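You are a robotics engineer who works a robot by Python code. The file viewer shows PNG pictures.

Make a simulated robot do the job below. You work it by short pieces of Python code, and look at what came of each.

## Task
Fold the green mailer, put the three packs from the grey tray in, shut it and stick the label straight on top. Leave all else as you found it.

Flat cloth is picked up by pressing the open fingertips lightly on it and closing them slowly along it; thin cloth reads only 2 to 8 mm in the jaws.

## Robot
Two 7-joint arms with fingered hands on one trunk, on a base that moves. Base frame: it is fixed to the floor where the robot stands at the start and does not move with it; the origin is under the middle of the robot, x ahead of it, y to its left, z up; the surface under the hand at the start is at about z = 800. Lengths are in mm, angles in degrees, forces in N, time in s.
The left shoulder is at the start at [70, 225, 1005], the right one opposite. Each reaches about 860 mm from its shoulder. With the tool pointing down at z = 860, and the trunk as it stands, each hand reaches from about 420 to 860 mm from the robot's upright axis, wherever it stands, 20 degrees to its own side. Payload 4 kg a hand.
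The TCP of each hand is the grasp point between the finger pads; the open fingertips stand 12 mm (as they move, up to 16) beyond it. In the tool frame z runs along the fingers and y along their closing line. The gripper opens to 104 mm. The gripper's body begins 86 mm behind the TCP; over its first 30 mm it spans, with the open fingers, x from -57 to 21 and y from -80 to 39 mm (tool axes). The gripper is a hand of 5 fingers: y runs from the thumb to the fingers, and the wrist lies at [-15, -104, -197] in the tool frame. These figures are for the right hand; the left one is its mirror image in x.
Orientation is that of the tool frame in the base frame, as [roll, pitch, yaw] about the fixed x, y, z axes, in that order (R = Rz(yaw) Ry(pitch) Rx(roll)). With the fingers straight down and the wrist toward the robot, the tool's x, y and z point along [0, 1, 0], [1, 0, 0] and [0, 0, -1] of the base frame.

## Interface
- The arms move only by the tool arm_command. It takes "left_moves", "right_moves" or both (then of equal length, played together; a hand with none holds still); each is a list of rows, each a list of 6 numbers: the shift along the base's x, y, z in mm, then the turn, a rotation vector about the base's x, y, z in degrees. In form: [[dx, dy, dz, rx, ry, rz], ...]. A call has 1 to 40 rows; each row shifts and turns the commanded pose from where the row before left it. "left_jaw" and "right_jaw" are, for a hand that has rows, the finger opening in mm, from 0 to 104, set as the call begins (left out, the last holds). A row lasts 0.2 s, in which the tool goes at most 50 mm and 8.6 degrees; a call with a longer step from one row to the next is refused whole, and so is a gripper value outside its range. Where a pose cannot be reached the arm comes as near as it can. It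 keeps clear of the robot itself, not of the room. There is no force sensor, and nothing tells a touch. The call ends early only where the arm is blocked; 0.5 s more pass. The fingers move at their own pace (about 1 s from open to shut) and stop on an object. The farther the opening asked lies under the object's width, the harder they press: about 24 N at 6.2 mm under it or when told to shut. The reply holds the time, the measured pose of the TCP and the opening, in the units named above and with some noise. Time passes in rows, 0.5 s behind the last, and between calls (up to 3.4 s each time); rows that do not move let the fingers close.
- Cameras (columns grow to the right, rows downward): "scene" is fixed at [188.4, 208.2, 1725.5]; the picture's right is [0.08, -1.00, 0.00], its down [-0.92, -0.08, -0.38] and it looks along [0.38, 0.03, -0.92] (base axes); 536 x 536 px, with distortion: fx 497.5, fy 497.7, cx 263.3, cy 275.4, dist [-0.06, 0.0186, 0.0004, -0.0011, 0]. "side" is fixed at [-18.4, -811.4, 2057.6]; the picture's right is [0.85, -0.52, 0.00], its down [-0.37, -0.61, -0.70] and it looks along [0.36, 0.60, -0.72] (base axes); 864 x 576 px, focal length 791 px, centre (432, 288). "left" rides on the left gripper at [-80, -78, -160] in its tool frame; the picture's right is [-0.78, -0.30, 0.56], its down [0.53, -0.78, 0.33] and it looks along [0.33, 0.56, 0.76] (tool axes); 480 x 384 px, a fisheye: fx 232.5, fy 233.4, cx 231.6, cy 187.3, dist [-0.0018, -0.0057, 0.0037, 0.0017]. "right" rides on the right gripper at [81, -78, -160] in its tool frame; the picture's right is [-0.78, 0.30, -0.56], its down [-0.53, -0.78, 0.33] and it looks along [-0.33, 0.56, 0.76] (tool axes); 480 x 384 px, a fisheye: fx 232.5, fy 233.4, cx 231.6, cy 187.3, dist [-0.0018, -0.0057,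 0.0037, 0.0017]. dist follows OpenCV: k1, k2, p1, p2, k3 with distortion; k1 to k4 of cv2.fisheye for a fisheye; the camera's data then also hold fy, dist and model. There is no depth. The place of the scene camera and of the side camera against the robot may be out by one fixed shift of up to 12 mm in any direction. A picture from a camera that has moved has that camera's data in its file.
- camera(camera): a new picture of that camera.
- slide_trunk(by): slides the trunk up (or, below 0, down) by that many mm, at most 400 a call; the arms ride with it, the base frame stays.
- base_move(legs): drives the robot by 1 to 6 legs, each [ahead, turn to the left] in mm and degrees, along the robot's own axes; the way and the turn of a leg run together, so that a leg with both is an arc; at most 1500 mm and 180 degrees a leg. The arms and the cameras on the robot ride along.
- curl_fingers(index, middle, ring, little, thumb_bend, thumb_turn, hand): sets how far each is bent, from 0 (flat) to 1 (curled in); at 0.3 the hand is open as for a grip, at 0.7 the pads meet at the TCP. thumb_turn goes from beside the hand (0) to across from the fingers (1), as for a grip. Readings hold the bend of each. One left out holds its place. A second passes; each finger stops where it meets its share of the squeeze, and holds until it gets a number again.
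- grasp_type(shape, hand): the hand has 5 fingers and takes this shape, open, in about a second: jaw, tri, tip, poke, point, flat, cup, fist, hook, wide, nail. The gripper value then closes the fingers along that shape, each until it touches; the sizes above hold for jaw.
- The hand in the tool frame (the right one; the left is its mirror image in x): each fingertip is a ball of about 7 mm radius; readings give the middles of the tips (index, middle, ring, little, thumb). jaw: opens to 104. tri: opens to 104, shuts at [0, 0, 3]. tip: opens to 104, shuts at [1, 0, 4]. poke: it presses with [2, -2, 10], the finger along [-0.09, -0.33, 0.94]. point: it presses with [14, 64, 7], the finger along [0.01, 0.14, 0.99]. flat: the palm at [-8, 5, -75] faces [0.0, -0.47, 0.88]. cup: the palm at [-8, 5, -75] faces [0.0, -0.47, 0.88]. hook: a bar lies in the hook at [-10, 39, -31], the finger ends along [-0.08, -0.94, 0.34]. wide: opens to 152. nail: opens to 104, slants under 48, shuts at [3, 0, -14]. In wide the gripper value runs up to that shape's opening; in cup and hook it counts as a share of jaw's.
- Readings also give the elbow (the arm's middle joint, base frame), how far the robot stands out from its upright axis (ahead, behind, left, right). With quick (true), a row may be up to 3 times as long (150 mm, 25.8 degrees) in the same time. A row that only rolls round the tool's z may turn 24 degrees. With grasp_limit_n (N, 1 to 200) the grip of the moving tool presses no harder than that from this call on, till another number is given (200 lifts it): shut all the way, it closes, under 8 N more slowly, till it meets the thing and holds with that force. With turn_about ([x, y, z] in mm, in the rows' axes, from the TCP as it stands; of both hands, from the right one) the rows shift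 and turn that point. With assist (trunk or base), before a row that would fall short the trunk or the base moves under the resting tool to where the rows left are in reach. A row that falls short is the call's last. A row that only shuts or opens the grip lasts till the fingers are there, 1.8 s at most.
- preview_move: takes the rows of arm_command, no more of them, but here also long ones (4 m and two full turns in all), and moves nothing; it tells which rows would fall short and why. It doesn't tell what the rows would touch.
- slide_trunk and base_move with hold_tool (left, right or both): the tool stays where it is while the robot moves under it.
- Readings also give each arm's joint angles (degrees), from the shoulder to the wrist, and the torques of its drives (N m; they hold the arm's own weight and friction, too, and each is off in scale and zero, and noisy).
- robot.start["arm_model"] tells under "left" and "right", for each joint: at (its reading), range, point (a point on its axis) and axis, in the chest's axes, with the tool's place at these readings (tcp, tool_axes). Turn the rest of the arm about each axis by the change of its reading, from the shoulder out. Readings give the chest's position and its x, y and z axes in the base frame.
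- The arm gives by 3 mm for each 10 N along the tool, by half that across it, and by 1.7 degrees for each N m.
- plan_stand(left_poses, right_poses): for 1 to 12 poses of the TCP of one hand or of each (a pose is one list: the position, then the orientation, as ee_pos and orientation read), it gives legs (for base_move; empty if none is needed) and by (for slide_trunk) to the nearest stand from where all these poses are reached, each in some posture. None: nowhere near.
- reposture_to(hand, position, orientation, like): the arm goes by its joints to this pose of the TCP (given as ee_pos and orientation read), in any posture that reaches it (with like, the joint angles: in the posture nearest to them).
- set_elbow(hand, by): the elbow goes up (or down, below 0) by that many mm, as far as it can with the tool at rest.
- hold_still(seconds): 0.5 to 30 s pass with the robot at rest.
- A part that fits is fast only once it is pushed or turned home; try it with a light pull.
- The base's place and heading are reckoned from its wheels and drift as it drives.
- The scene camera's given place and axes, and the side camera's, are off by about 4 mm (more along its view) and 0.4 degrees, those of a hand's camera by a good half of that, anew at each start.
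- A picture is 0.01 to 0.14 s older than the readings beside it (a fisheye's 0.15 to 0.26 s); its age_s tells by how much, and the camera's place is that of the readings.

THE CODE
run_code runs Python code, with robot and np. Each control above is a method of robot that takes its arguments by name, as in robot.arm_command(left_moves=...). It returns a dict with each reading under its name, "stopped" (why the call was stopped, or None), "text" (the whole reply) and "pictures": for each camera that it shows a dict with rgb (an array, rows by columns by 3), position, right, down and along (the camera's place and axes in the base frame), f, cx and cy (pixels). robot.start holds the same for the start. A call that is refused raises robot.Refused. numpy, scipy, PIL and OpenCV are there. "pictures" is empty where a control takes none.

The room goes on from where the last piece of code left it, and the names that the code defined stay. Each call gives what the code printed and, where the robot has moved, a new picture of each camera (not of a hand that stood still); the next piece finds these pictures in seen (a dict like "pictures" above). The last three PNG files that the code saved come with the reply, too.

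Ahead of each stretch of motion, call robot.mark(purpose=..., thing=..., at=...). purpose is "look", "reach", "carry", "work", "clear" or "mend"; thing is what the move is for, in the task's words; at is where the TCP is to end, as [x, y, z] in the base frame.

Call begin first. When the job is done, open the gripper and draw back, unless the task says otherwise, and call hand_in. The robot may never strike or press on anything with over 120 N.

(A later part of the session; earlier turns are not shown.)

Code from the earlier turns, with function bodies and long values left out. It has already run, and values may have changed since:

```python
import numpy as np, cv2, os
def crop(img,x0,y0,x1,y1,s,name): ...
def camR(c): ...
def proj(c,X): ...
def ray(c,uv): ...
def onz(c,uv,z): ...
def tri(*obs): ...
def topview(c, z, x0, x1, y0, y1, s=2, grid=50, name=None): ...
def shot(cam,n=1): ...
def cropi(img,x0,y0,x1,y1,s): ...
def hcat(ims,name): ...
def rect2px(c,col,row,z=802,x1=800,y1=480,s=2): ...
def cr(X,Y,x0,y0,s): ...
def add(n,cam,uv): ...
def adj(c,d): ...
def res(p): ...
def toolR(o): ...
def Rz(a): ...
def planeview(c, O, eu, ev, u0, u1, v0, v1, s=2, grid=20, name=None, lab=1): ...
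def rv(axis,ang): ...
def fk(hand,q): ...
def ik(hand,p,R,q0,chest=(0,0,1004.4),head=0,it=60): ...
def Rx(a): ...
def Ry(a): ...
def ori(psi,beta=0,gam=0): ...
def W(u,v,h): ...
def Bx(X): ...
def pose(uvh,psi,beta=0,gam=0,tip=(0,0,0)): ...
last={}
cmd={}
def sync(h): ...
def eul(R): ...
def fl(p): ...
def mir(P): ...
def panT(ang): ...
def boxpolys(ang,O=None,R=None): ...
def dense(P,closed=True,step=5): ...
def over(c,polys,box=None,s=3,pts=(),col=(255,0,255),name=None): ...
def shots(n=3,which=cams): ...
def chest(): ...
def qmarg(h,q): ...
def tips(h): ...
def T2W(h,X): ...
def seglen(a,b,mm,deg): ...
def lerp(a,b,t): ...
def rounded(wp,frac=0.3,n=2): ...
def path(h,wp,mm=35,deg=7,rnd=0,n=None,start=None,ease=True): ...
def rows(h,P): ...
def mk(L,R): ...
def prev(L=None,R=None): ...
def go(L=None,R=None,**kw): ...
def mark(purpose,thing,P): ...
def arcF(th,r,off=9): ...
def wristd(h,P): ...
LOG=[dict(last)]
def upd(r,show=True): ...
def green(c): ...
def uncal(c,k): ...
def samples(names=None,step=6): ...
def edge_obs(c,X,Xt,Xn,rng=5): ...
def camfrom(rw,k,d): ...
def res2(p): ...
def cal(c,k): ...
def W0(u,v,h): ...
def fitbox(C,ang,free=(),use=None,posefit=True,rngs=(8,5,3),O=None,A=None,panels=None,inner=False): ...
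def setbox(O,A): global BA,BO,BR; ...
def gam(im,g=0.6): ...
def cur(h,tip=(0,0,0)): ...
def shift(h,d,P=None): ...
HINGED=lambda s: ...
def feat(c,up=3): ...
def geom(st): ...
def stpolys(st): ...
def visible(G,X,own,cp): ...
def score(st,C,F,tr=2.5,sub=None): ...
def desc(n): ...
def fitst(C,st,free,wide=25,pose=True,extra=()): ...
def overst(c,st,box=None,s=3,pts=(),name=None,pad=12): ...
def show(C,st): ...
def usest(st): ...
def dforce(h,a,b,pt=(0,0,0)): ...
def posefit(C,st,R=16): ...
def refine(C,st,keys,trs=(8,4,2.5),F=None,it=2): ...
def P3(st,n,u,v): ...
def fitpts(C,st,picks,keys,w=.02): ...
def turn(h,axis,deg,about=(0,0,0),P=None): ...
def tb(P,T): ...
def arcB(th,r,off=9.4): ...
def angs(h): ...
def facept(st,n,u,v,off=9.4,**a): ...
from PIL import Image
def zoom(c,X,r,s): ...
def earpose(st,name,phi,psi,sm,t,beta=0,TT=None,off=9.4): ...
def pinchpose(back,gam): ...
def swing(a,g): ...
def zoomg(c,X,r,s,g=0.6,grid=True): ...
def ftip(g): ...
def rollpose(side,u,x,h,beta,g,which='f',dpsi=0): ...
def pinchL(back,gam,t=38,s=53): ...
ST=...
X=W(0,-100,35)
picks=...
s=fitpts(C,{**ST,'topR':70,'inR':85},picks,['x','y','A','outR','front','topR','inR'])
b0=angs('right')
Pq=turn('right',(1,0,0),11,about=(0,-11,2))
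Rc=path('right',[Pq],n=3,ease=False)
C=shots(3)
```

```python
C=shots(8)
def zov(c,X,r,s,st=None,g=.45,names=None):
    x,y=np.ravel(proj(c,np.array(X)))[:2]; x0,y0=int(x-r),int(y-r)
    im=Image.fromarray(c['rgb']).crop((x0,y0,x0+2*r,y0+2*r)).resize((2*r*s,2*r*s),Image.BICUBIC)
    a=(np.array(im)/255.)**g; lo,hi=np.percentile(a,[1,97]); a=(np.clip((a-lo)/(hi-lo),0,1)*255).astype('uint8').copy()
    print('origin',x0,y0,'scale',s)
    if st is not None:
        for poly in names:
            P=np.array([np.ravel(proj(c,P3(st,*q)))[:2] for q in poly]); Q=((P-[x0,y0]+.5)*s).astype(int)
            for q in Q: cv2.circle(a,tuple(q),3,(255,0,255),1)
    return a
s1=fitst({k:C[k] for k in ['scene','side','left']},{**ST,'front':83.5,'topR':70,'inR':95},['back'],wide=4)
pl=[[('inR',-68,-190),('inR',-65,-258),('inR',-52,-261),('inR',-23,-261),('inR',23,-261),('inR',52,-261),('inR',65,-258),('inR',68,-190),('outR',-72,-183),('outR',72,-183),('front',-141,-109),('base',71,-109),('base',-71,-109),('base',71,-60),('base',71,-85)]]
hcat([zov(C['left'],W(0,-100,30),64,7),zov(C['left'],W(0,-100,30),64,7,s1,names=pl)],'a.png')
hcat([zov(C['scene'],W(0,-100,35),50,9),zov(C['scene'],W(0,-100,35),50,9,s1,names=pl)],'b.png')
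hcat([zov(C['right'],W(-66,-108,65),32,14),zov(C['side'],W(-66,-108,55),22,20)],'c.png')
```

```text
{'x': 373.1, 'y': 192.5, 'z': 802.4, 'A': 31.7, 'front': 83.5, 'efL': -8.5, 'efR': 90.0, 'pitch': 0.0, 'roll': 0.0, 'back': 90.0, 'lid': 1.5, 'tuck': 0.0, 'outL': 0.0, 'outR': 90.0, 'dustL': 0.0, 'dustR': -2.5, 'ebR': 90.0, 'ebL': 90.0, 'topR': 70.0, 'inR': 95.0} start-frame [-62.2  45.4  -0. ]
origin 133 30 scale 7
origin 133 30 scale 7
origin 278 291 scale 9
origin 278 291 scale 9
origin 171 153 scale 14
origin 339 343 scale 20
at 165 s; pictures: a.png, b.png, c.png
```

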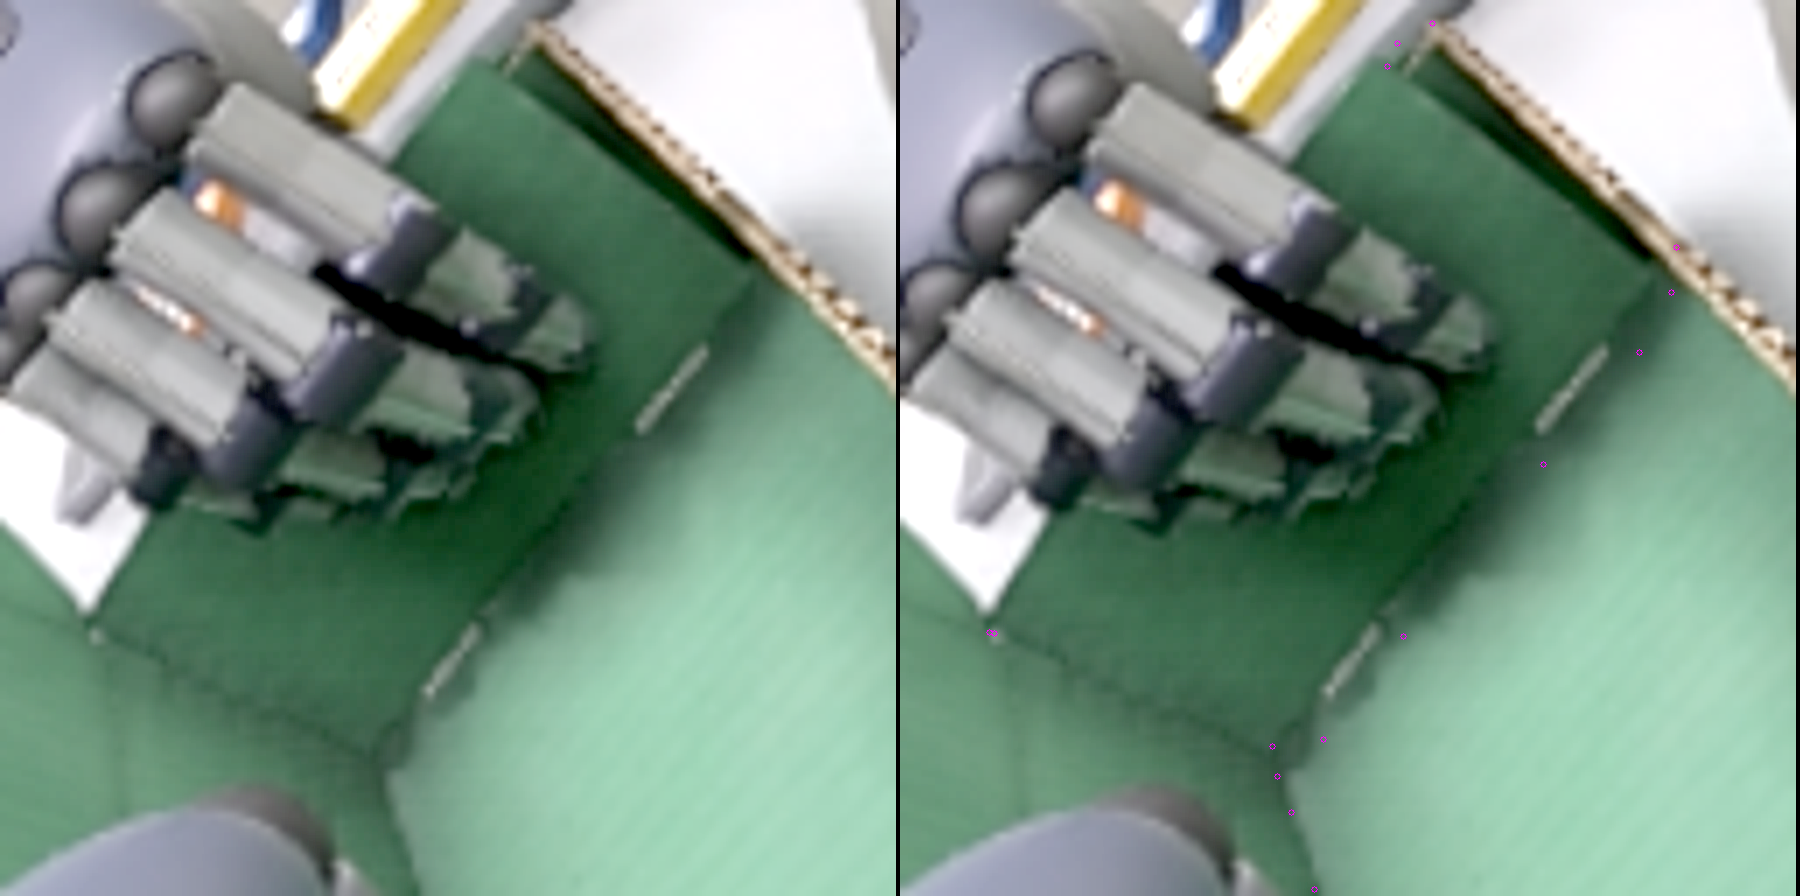

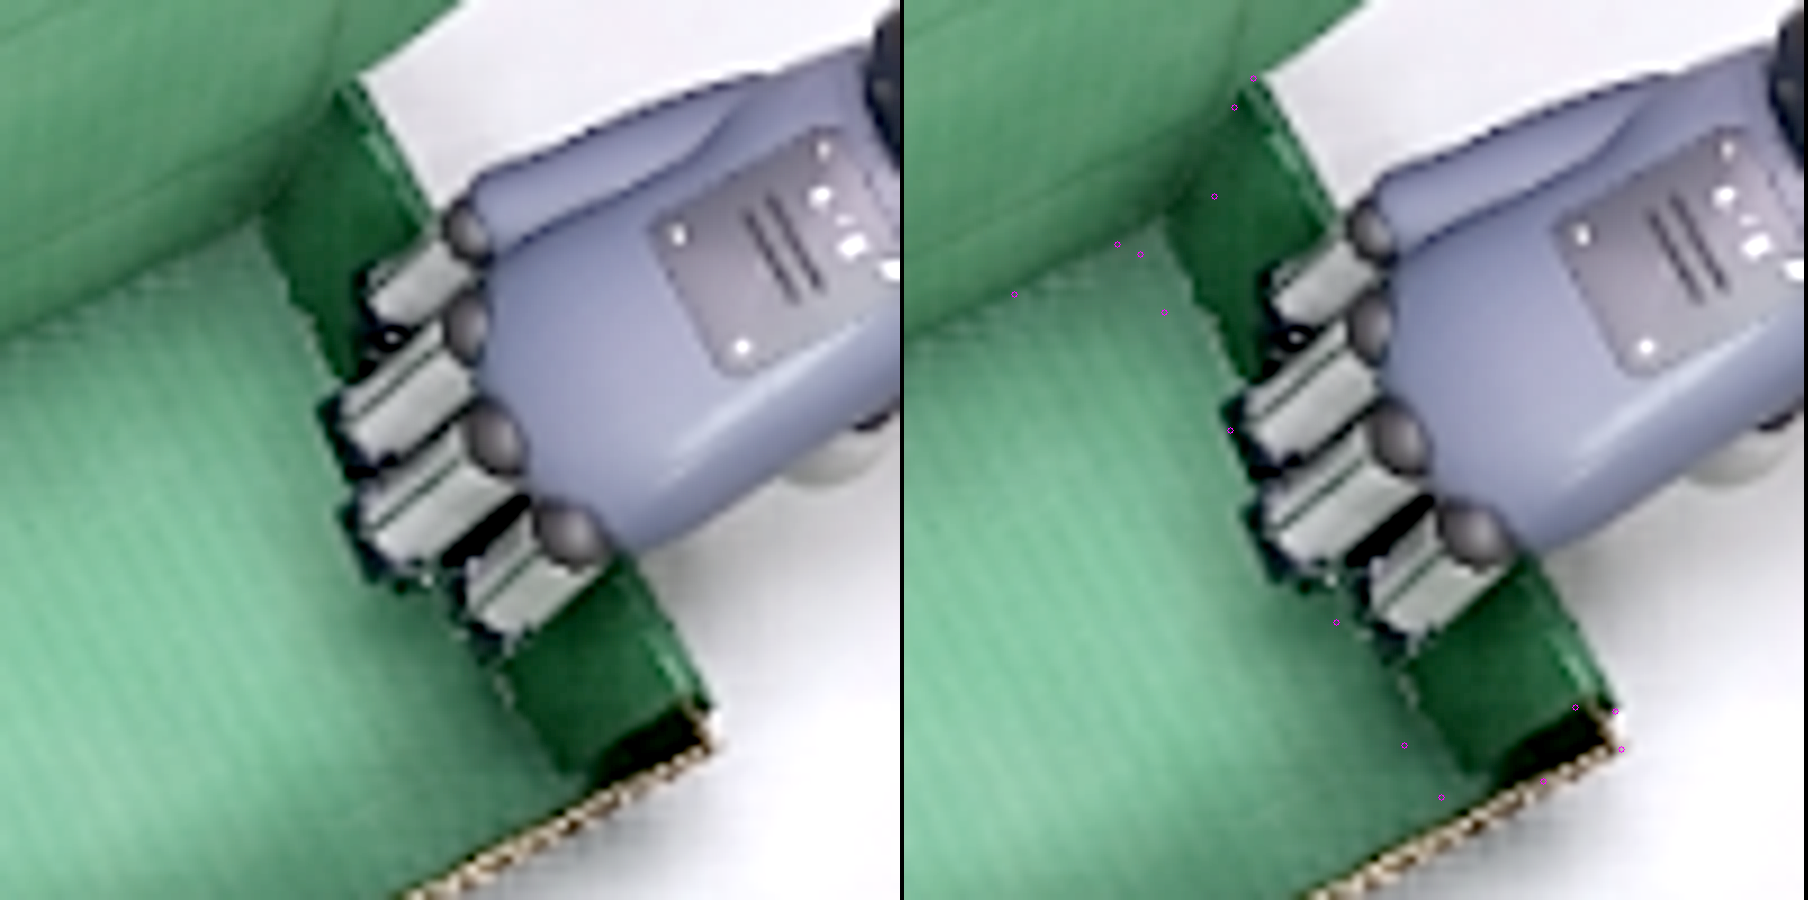

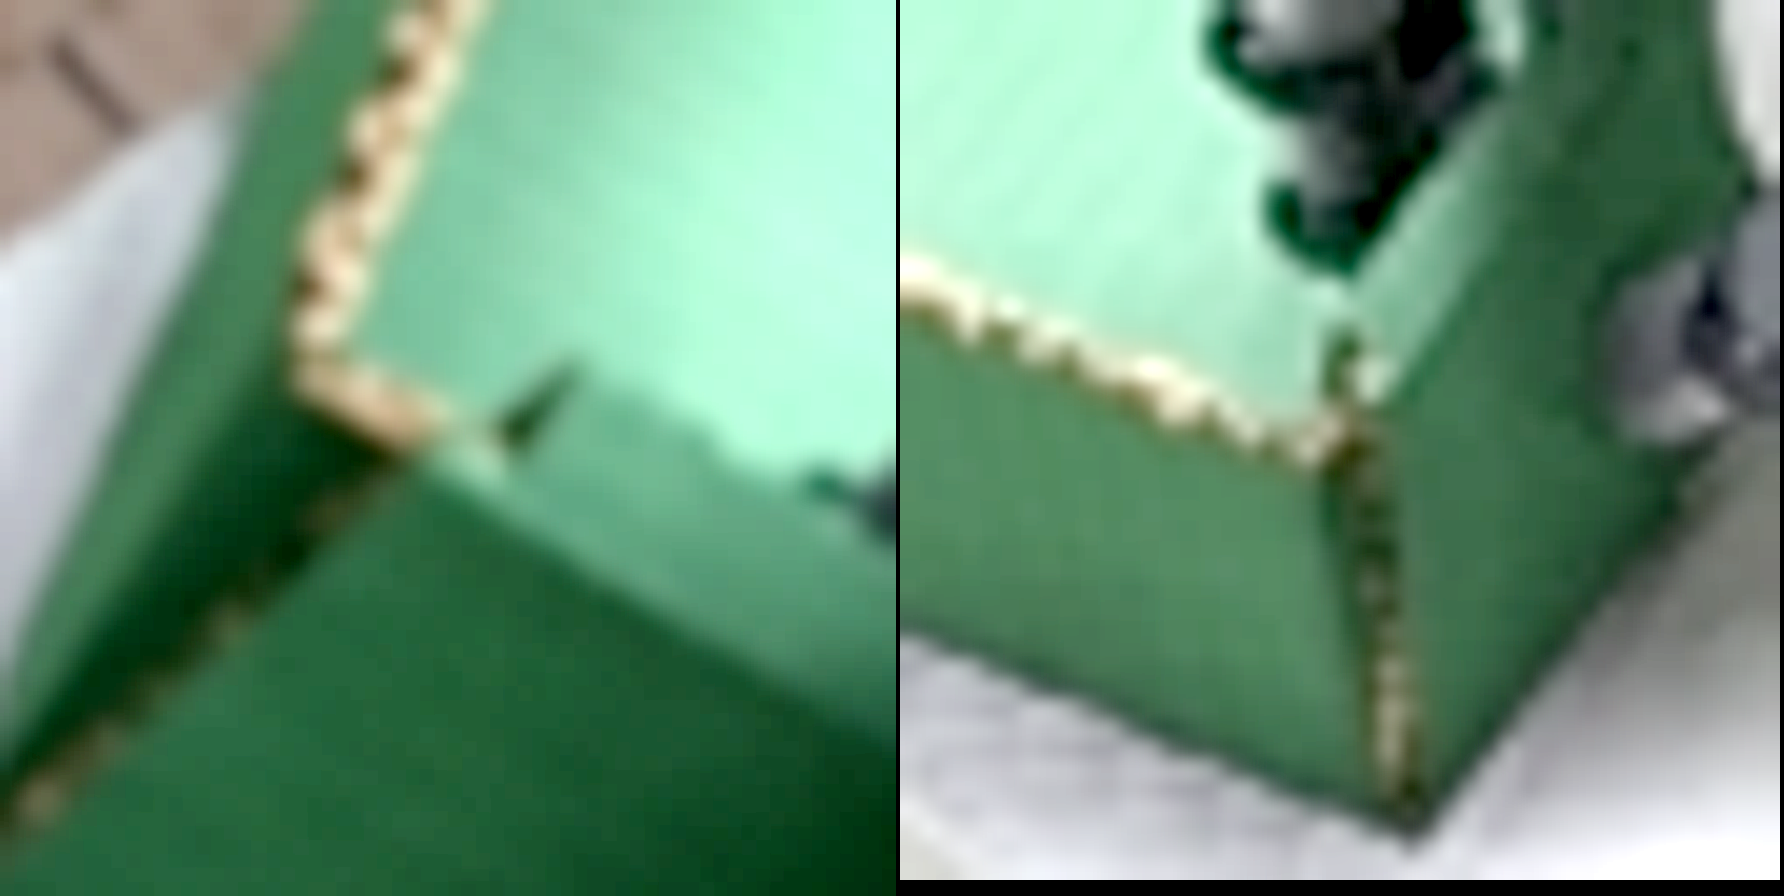

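```python
Pq=shift('right',(0,0,-8),turn('right',(1,0,0),-22,about=(0,-11,2)))
Rc=path('right',[Pq],n=5,ease=False)
r=prev(R=Rc)
mark('work','right inner wall of the green mailer',Rc); go(R=Rc+[Pq])
print(last['right_bend'],last['right_fingertips'])
C=shots(6)
hcat([zov(C['left'],W(0,-100,30),64,7),zov(C['scene'],W(0,-100,35),50,9)],'a.png')
hcat([zov(C['right'],W(-66,-108,65),32,14),zov(C['side'],W(-66,-108,55),22,20)],'c.png')
```

```text
PREVIEW: every row is in reach
right fingertips at the last pose, as now bent (base frame): [[395.0, 95.0, 821.0], [410.0, 105.0, 821.0], [423.0, 114.0, 825.0], [436.0, 124.0, 837.0], [412.0, 77.0, 829.0]]
t 166.4 stopped None
  left box [ 15.4 104.3  35.9] err(box) [-1.   0.2  2.9] [-0.4 -0.3 -0.2] gap 0.0 q [ 37.  57. -52. 114.  72. -53. -35.]
  right box [ -25.  -106.8   32.3] err(box) [-0.1  0.1  6.6] [ 0.4 -0.2 -0.4] gap 12.9 q [  81.   26. -101.   87.  102.  -56.  -50.]
[0.7, 0.68, 0.66, 0.68, 0.65, 1.0] [[5.7, 9.4, 2.5], [-11.1, 11.3, 2.2], [-27.6, 12.9, -1.5], [-42.3, 12.9, -13.1], [0.3, -9.3, 0.7]]
origin 133 30 scale 7
origin 278 291 scale 9
origin 166 166 scale 14
origin 339 343 scale 20
at 166 s; pictures: scene, right, side, a.png, c.png
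```

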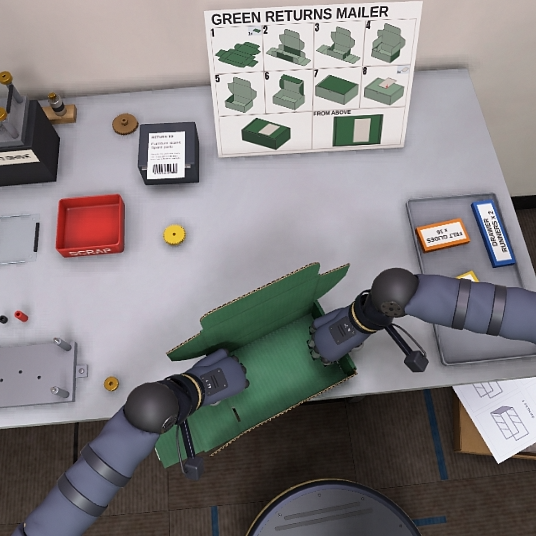

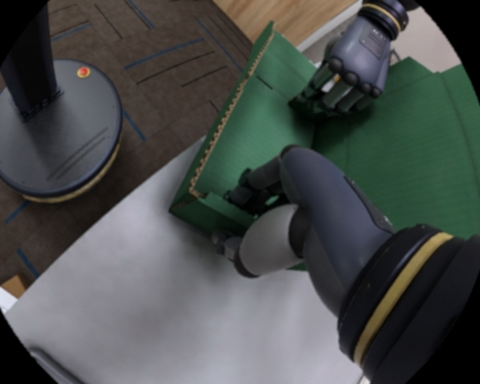

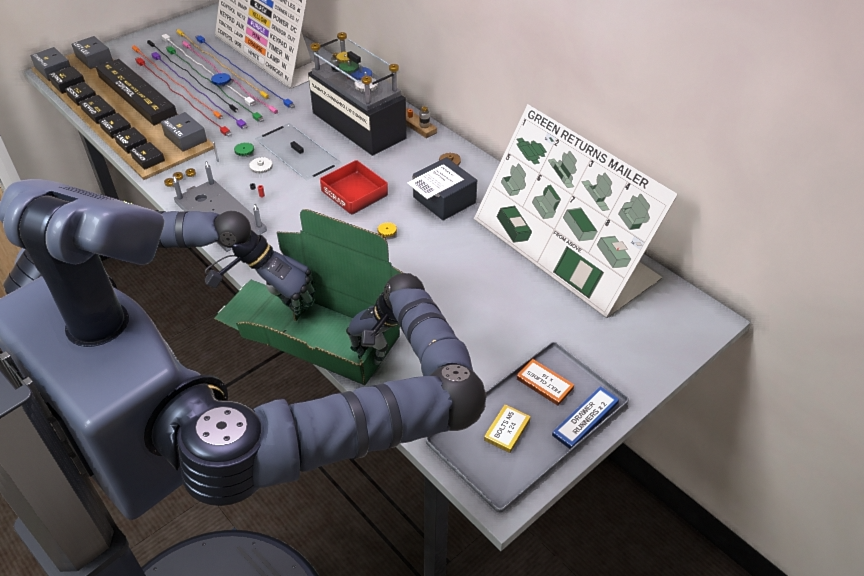

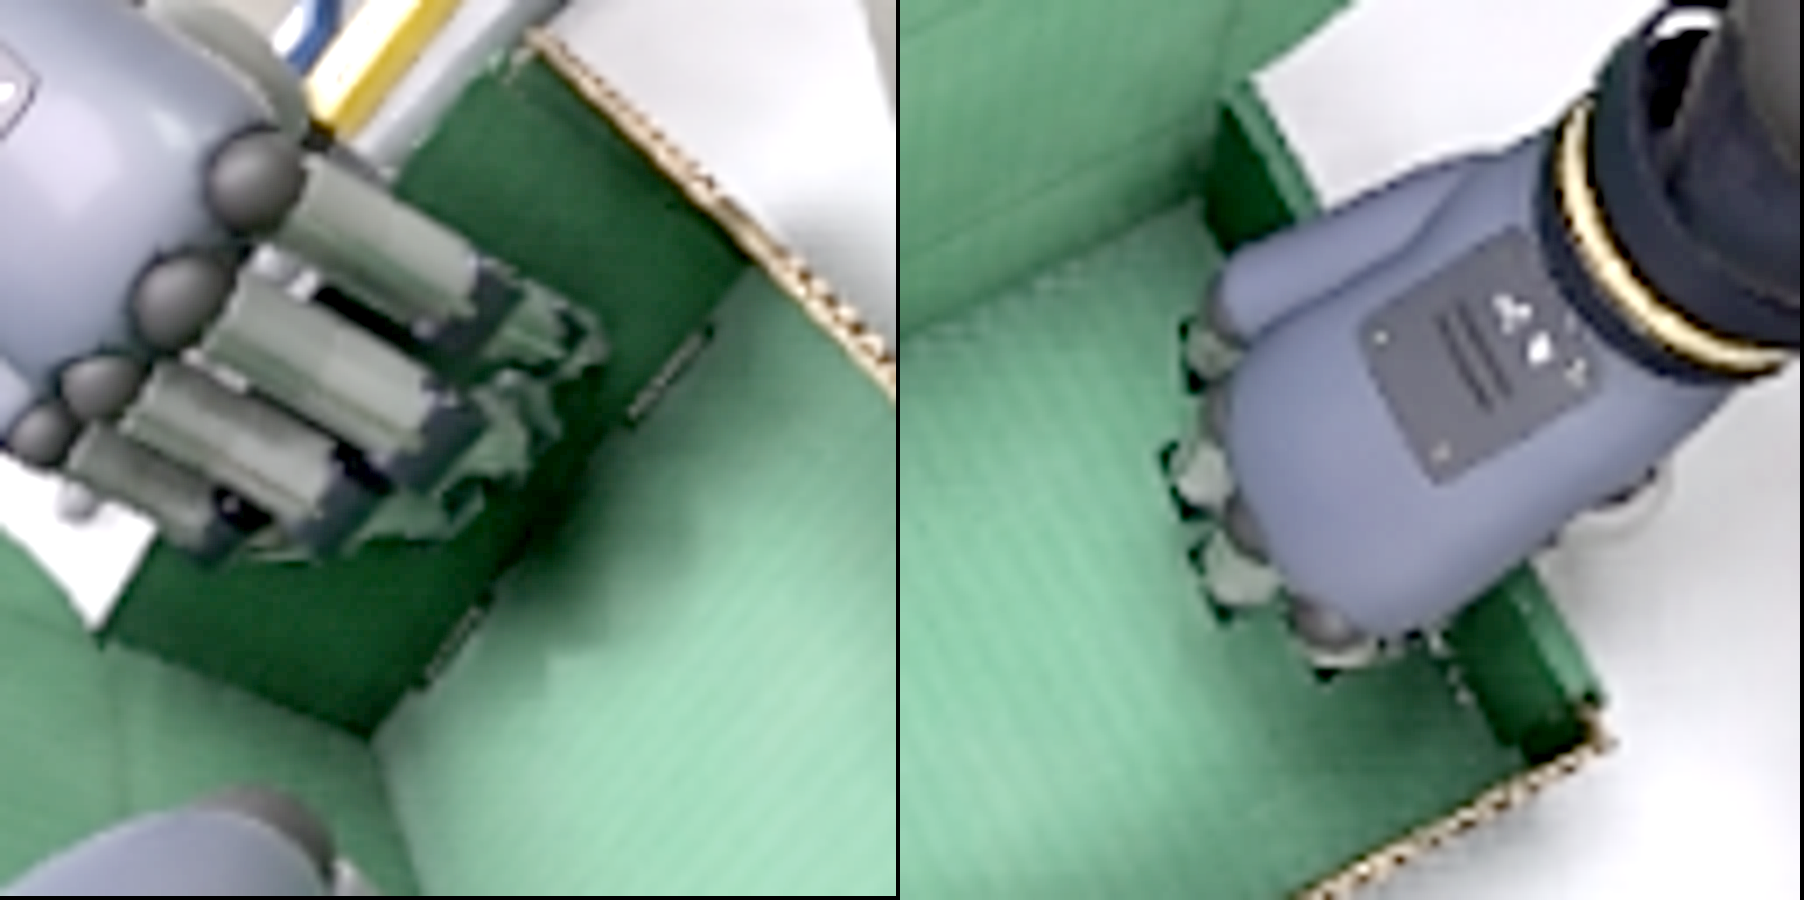

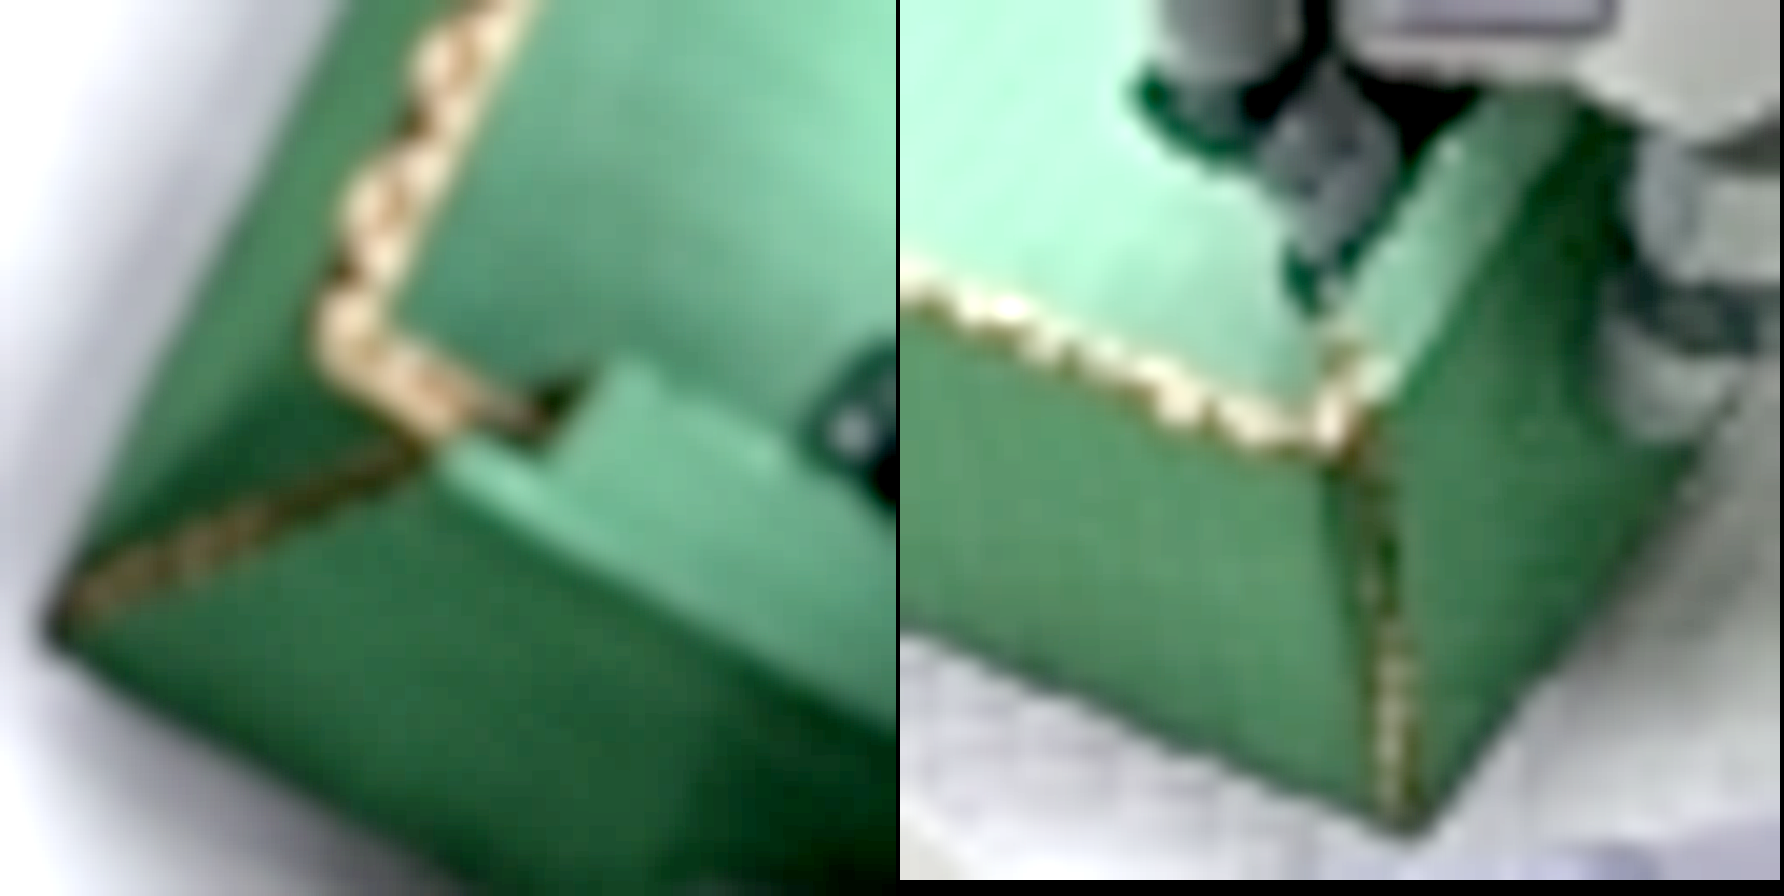

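```python
print(last['text'][:1500])
C=shots(12,['left','scene'])
hcat([zov(C['left'],W(-37,-106,2),20,22),zov(C['left'],W(37,-106,2),20,22)],'a.png')
s2={**s1,'topR':90,'inR':90}
pl=[[('inR',-68,-190),('inR',-65,-258),('inR',-52,-261),('inR',-23,-261),('inR',23,-261),('inR',52,-261),('inR',65,-258),('inR',68,-190),('base',-52,-104.5),('base',-23,-104.5),('base',52,-104.5),('base',23,-104.5)]]
hcat([zov(C['left'],W(0,-100,30),64,7,s2,names=pl),zov(C['left'],W(-37,106,2),28,16)],'b.png')
```

```text
time_s: 166.4
left_ee_pos: [332.0, 287.4, 838.3]
left_orientation: [179.6, -12.3, 30.0]
left_finger_gap: 0.0
left_shape: wide
left_bend: [0.69, 0.71, 0.72, 0.72, 0.69, 1.0]
left_fingertips: [[-5.0, 4.0, 5.0], [12.4, 2.4, 2.5], [27.8, -0.4, -0.5], [42.1, -0.4, -13.0], [0.8, -7.7, 2.6]]
left_joint angles: [36.6, 56.6, -52.5, 113.6, 71.6, -53.3, -35.3]
left_joint torques: [8.22, 5.19, 6.86, 3.17, 0.3, 0.09, 0.03]
left_elbow: [-15.9, 516.2, 1035.3]
right_ee_pos: [408.2, 86.5, 834.7]
right_orientation: [-169.4, 0.5, -150.6]
right_finger_gap: 12.9
right_shape: wide
right_bend: [0.7, 0.68, 0.66, 0.68, 0.65, 1.0]
right_fingertips: [[5.7, 9.4, 2.5], [-11.1, 11.3, 2.2], [-27.6, 12.9, -1.5], [-42.3, 12.9, -13.1], [0.3, -9.3, 0.7]]
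right_joint angles: [80.6, 26.0, -100.8, 87.3, 102.3, -55.9, -49.9]
right_joint torques: [12.74, -0.48, 4.36, 0.28, -0.33, 1.08, -0.22]
right_elbow: [372.6, -250.7, 1131.1]
right joints allow a turn about the tool's z of: [200.0, -130.0]
trunk travel left (down, up): [-679.0, 261.0]
robot x, y, heading: [-74.8, -10.7, 15.2]
stands out: [576.0, 270.0, 570.0, 424.0]
chest position: [-78.0, -10.3, 1184.9]
chest axes: [[0.9653, 0.2611, 0.0018], [-0.2611, 0.9653, 0.0004], [-0.0017, -0.0008, 1.0]]
origin 207 61 scale 22
origin 177 99 scale 22
origin 133 30 scale 7
origin 277 172 scale 16
at 166 s; pictures: a.png, b.png
```

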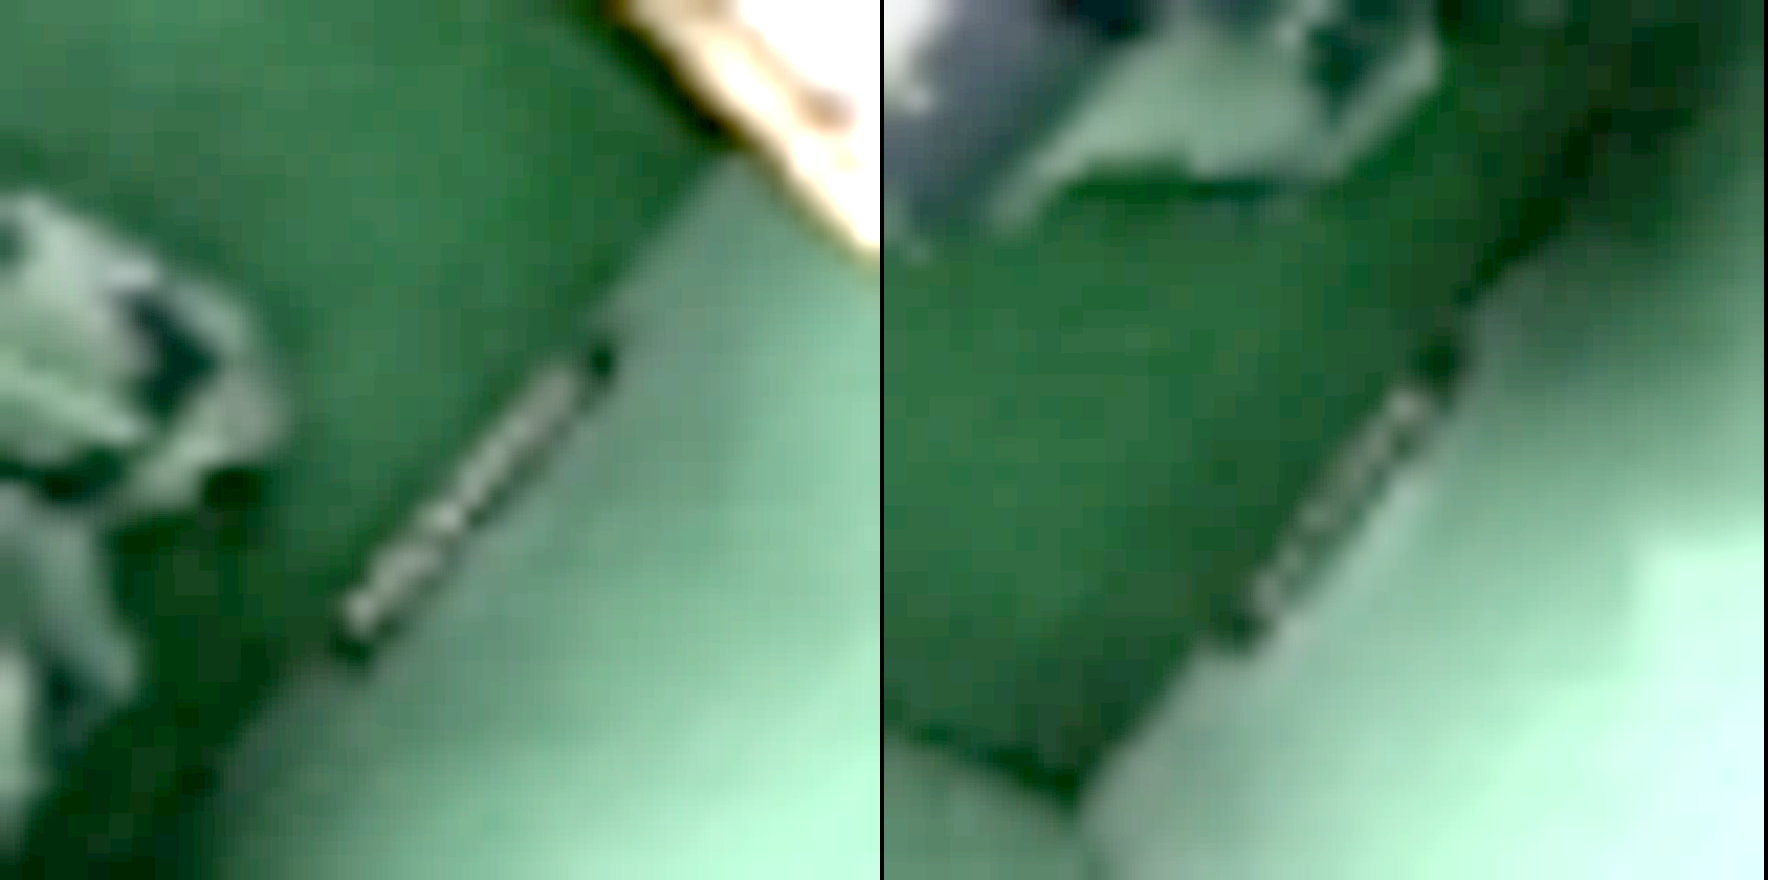

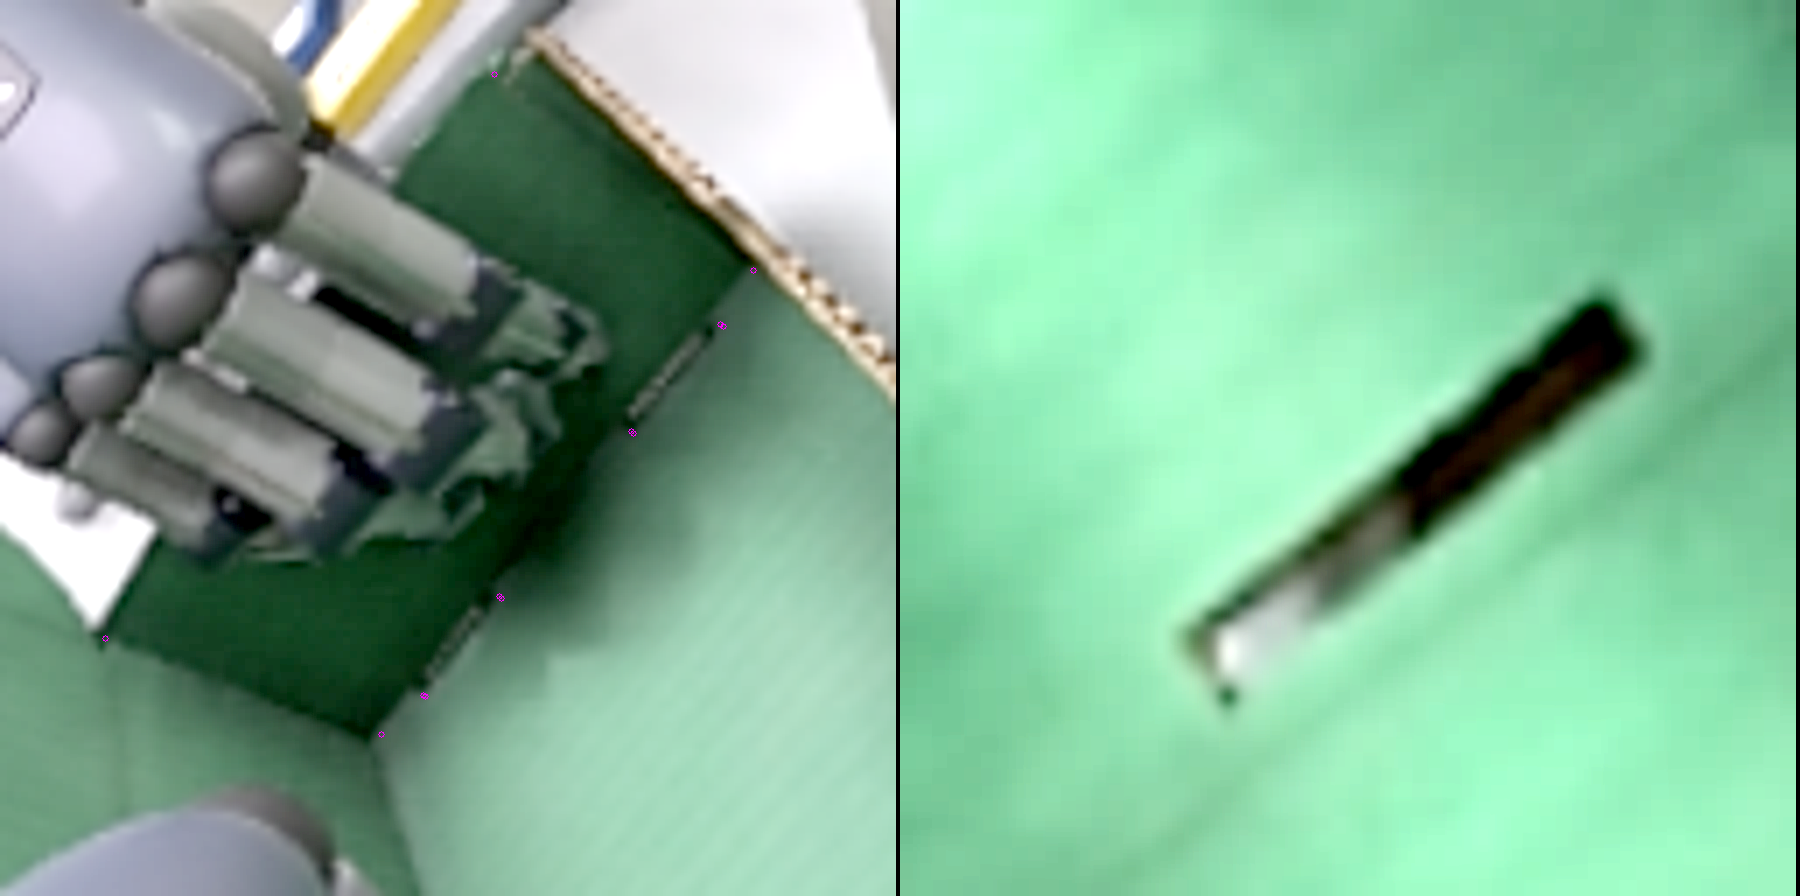

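```python
Cb=C
Pq=shift('right',(0,0,-14),turn('right',(1,0,0),-7,about=(0,-9,1)))
Rc=path('right',[Pq],n=3,ease=False)
mark('work','right inner wall of the green mailer',Rc); go(R=Rc)
print(last['right_bend'],last['right_fingertips'])
C=shots(12,['left','right'])
hcat([zov(C['left'],W(-37,-106,2),20,22),zov(C['left'],W(37,-106,2),20,22)],'a.png')
hcat([zov(C['left'],W(0,-100,30),64,7),zov(C['right'],W(-66,-108,65),32,14)],'b.png')
```

```text
t 167.4 stopped None
  left box [ 15.  104.3  35.1] err(box) [-1.3  0.2  2.1] [-0.4 -0.4 -0.3] gap 0.0 q [ 37.  57. -52. 114.  72. -53. -35.]
  right box [ -25.  -107.    21.3] err(box) [-0.  -0.  10.7] [ 0.2 -0.3 -0. ] gap 12.1 q [  82.   22. -104.   86.   97.  -57.  -44.]
[0.71, 0.7, 0.68, 0.68, 0.65, 1.0] [[4.6, 6.8, 1.6], [-11.0, 10.3, 2.5], [-26.6, 12.1, -1.4], [-42.3, 12.9, -13.1], [1.3, -11.2, 1.9]]
origin 207 61 scale 22
origin 177 99 scale 22
origin 133 30 scale 7
origin 169 172 scale 14
at 167 s; pictures: scene, right, side, a.png, b.png
```

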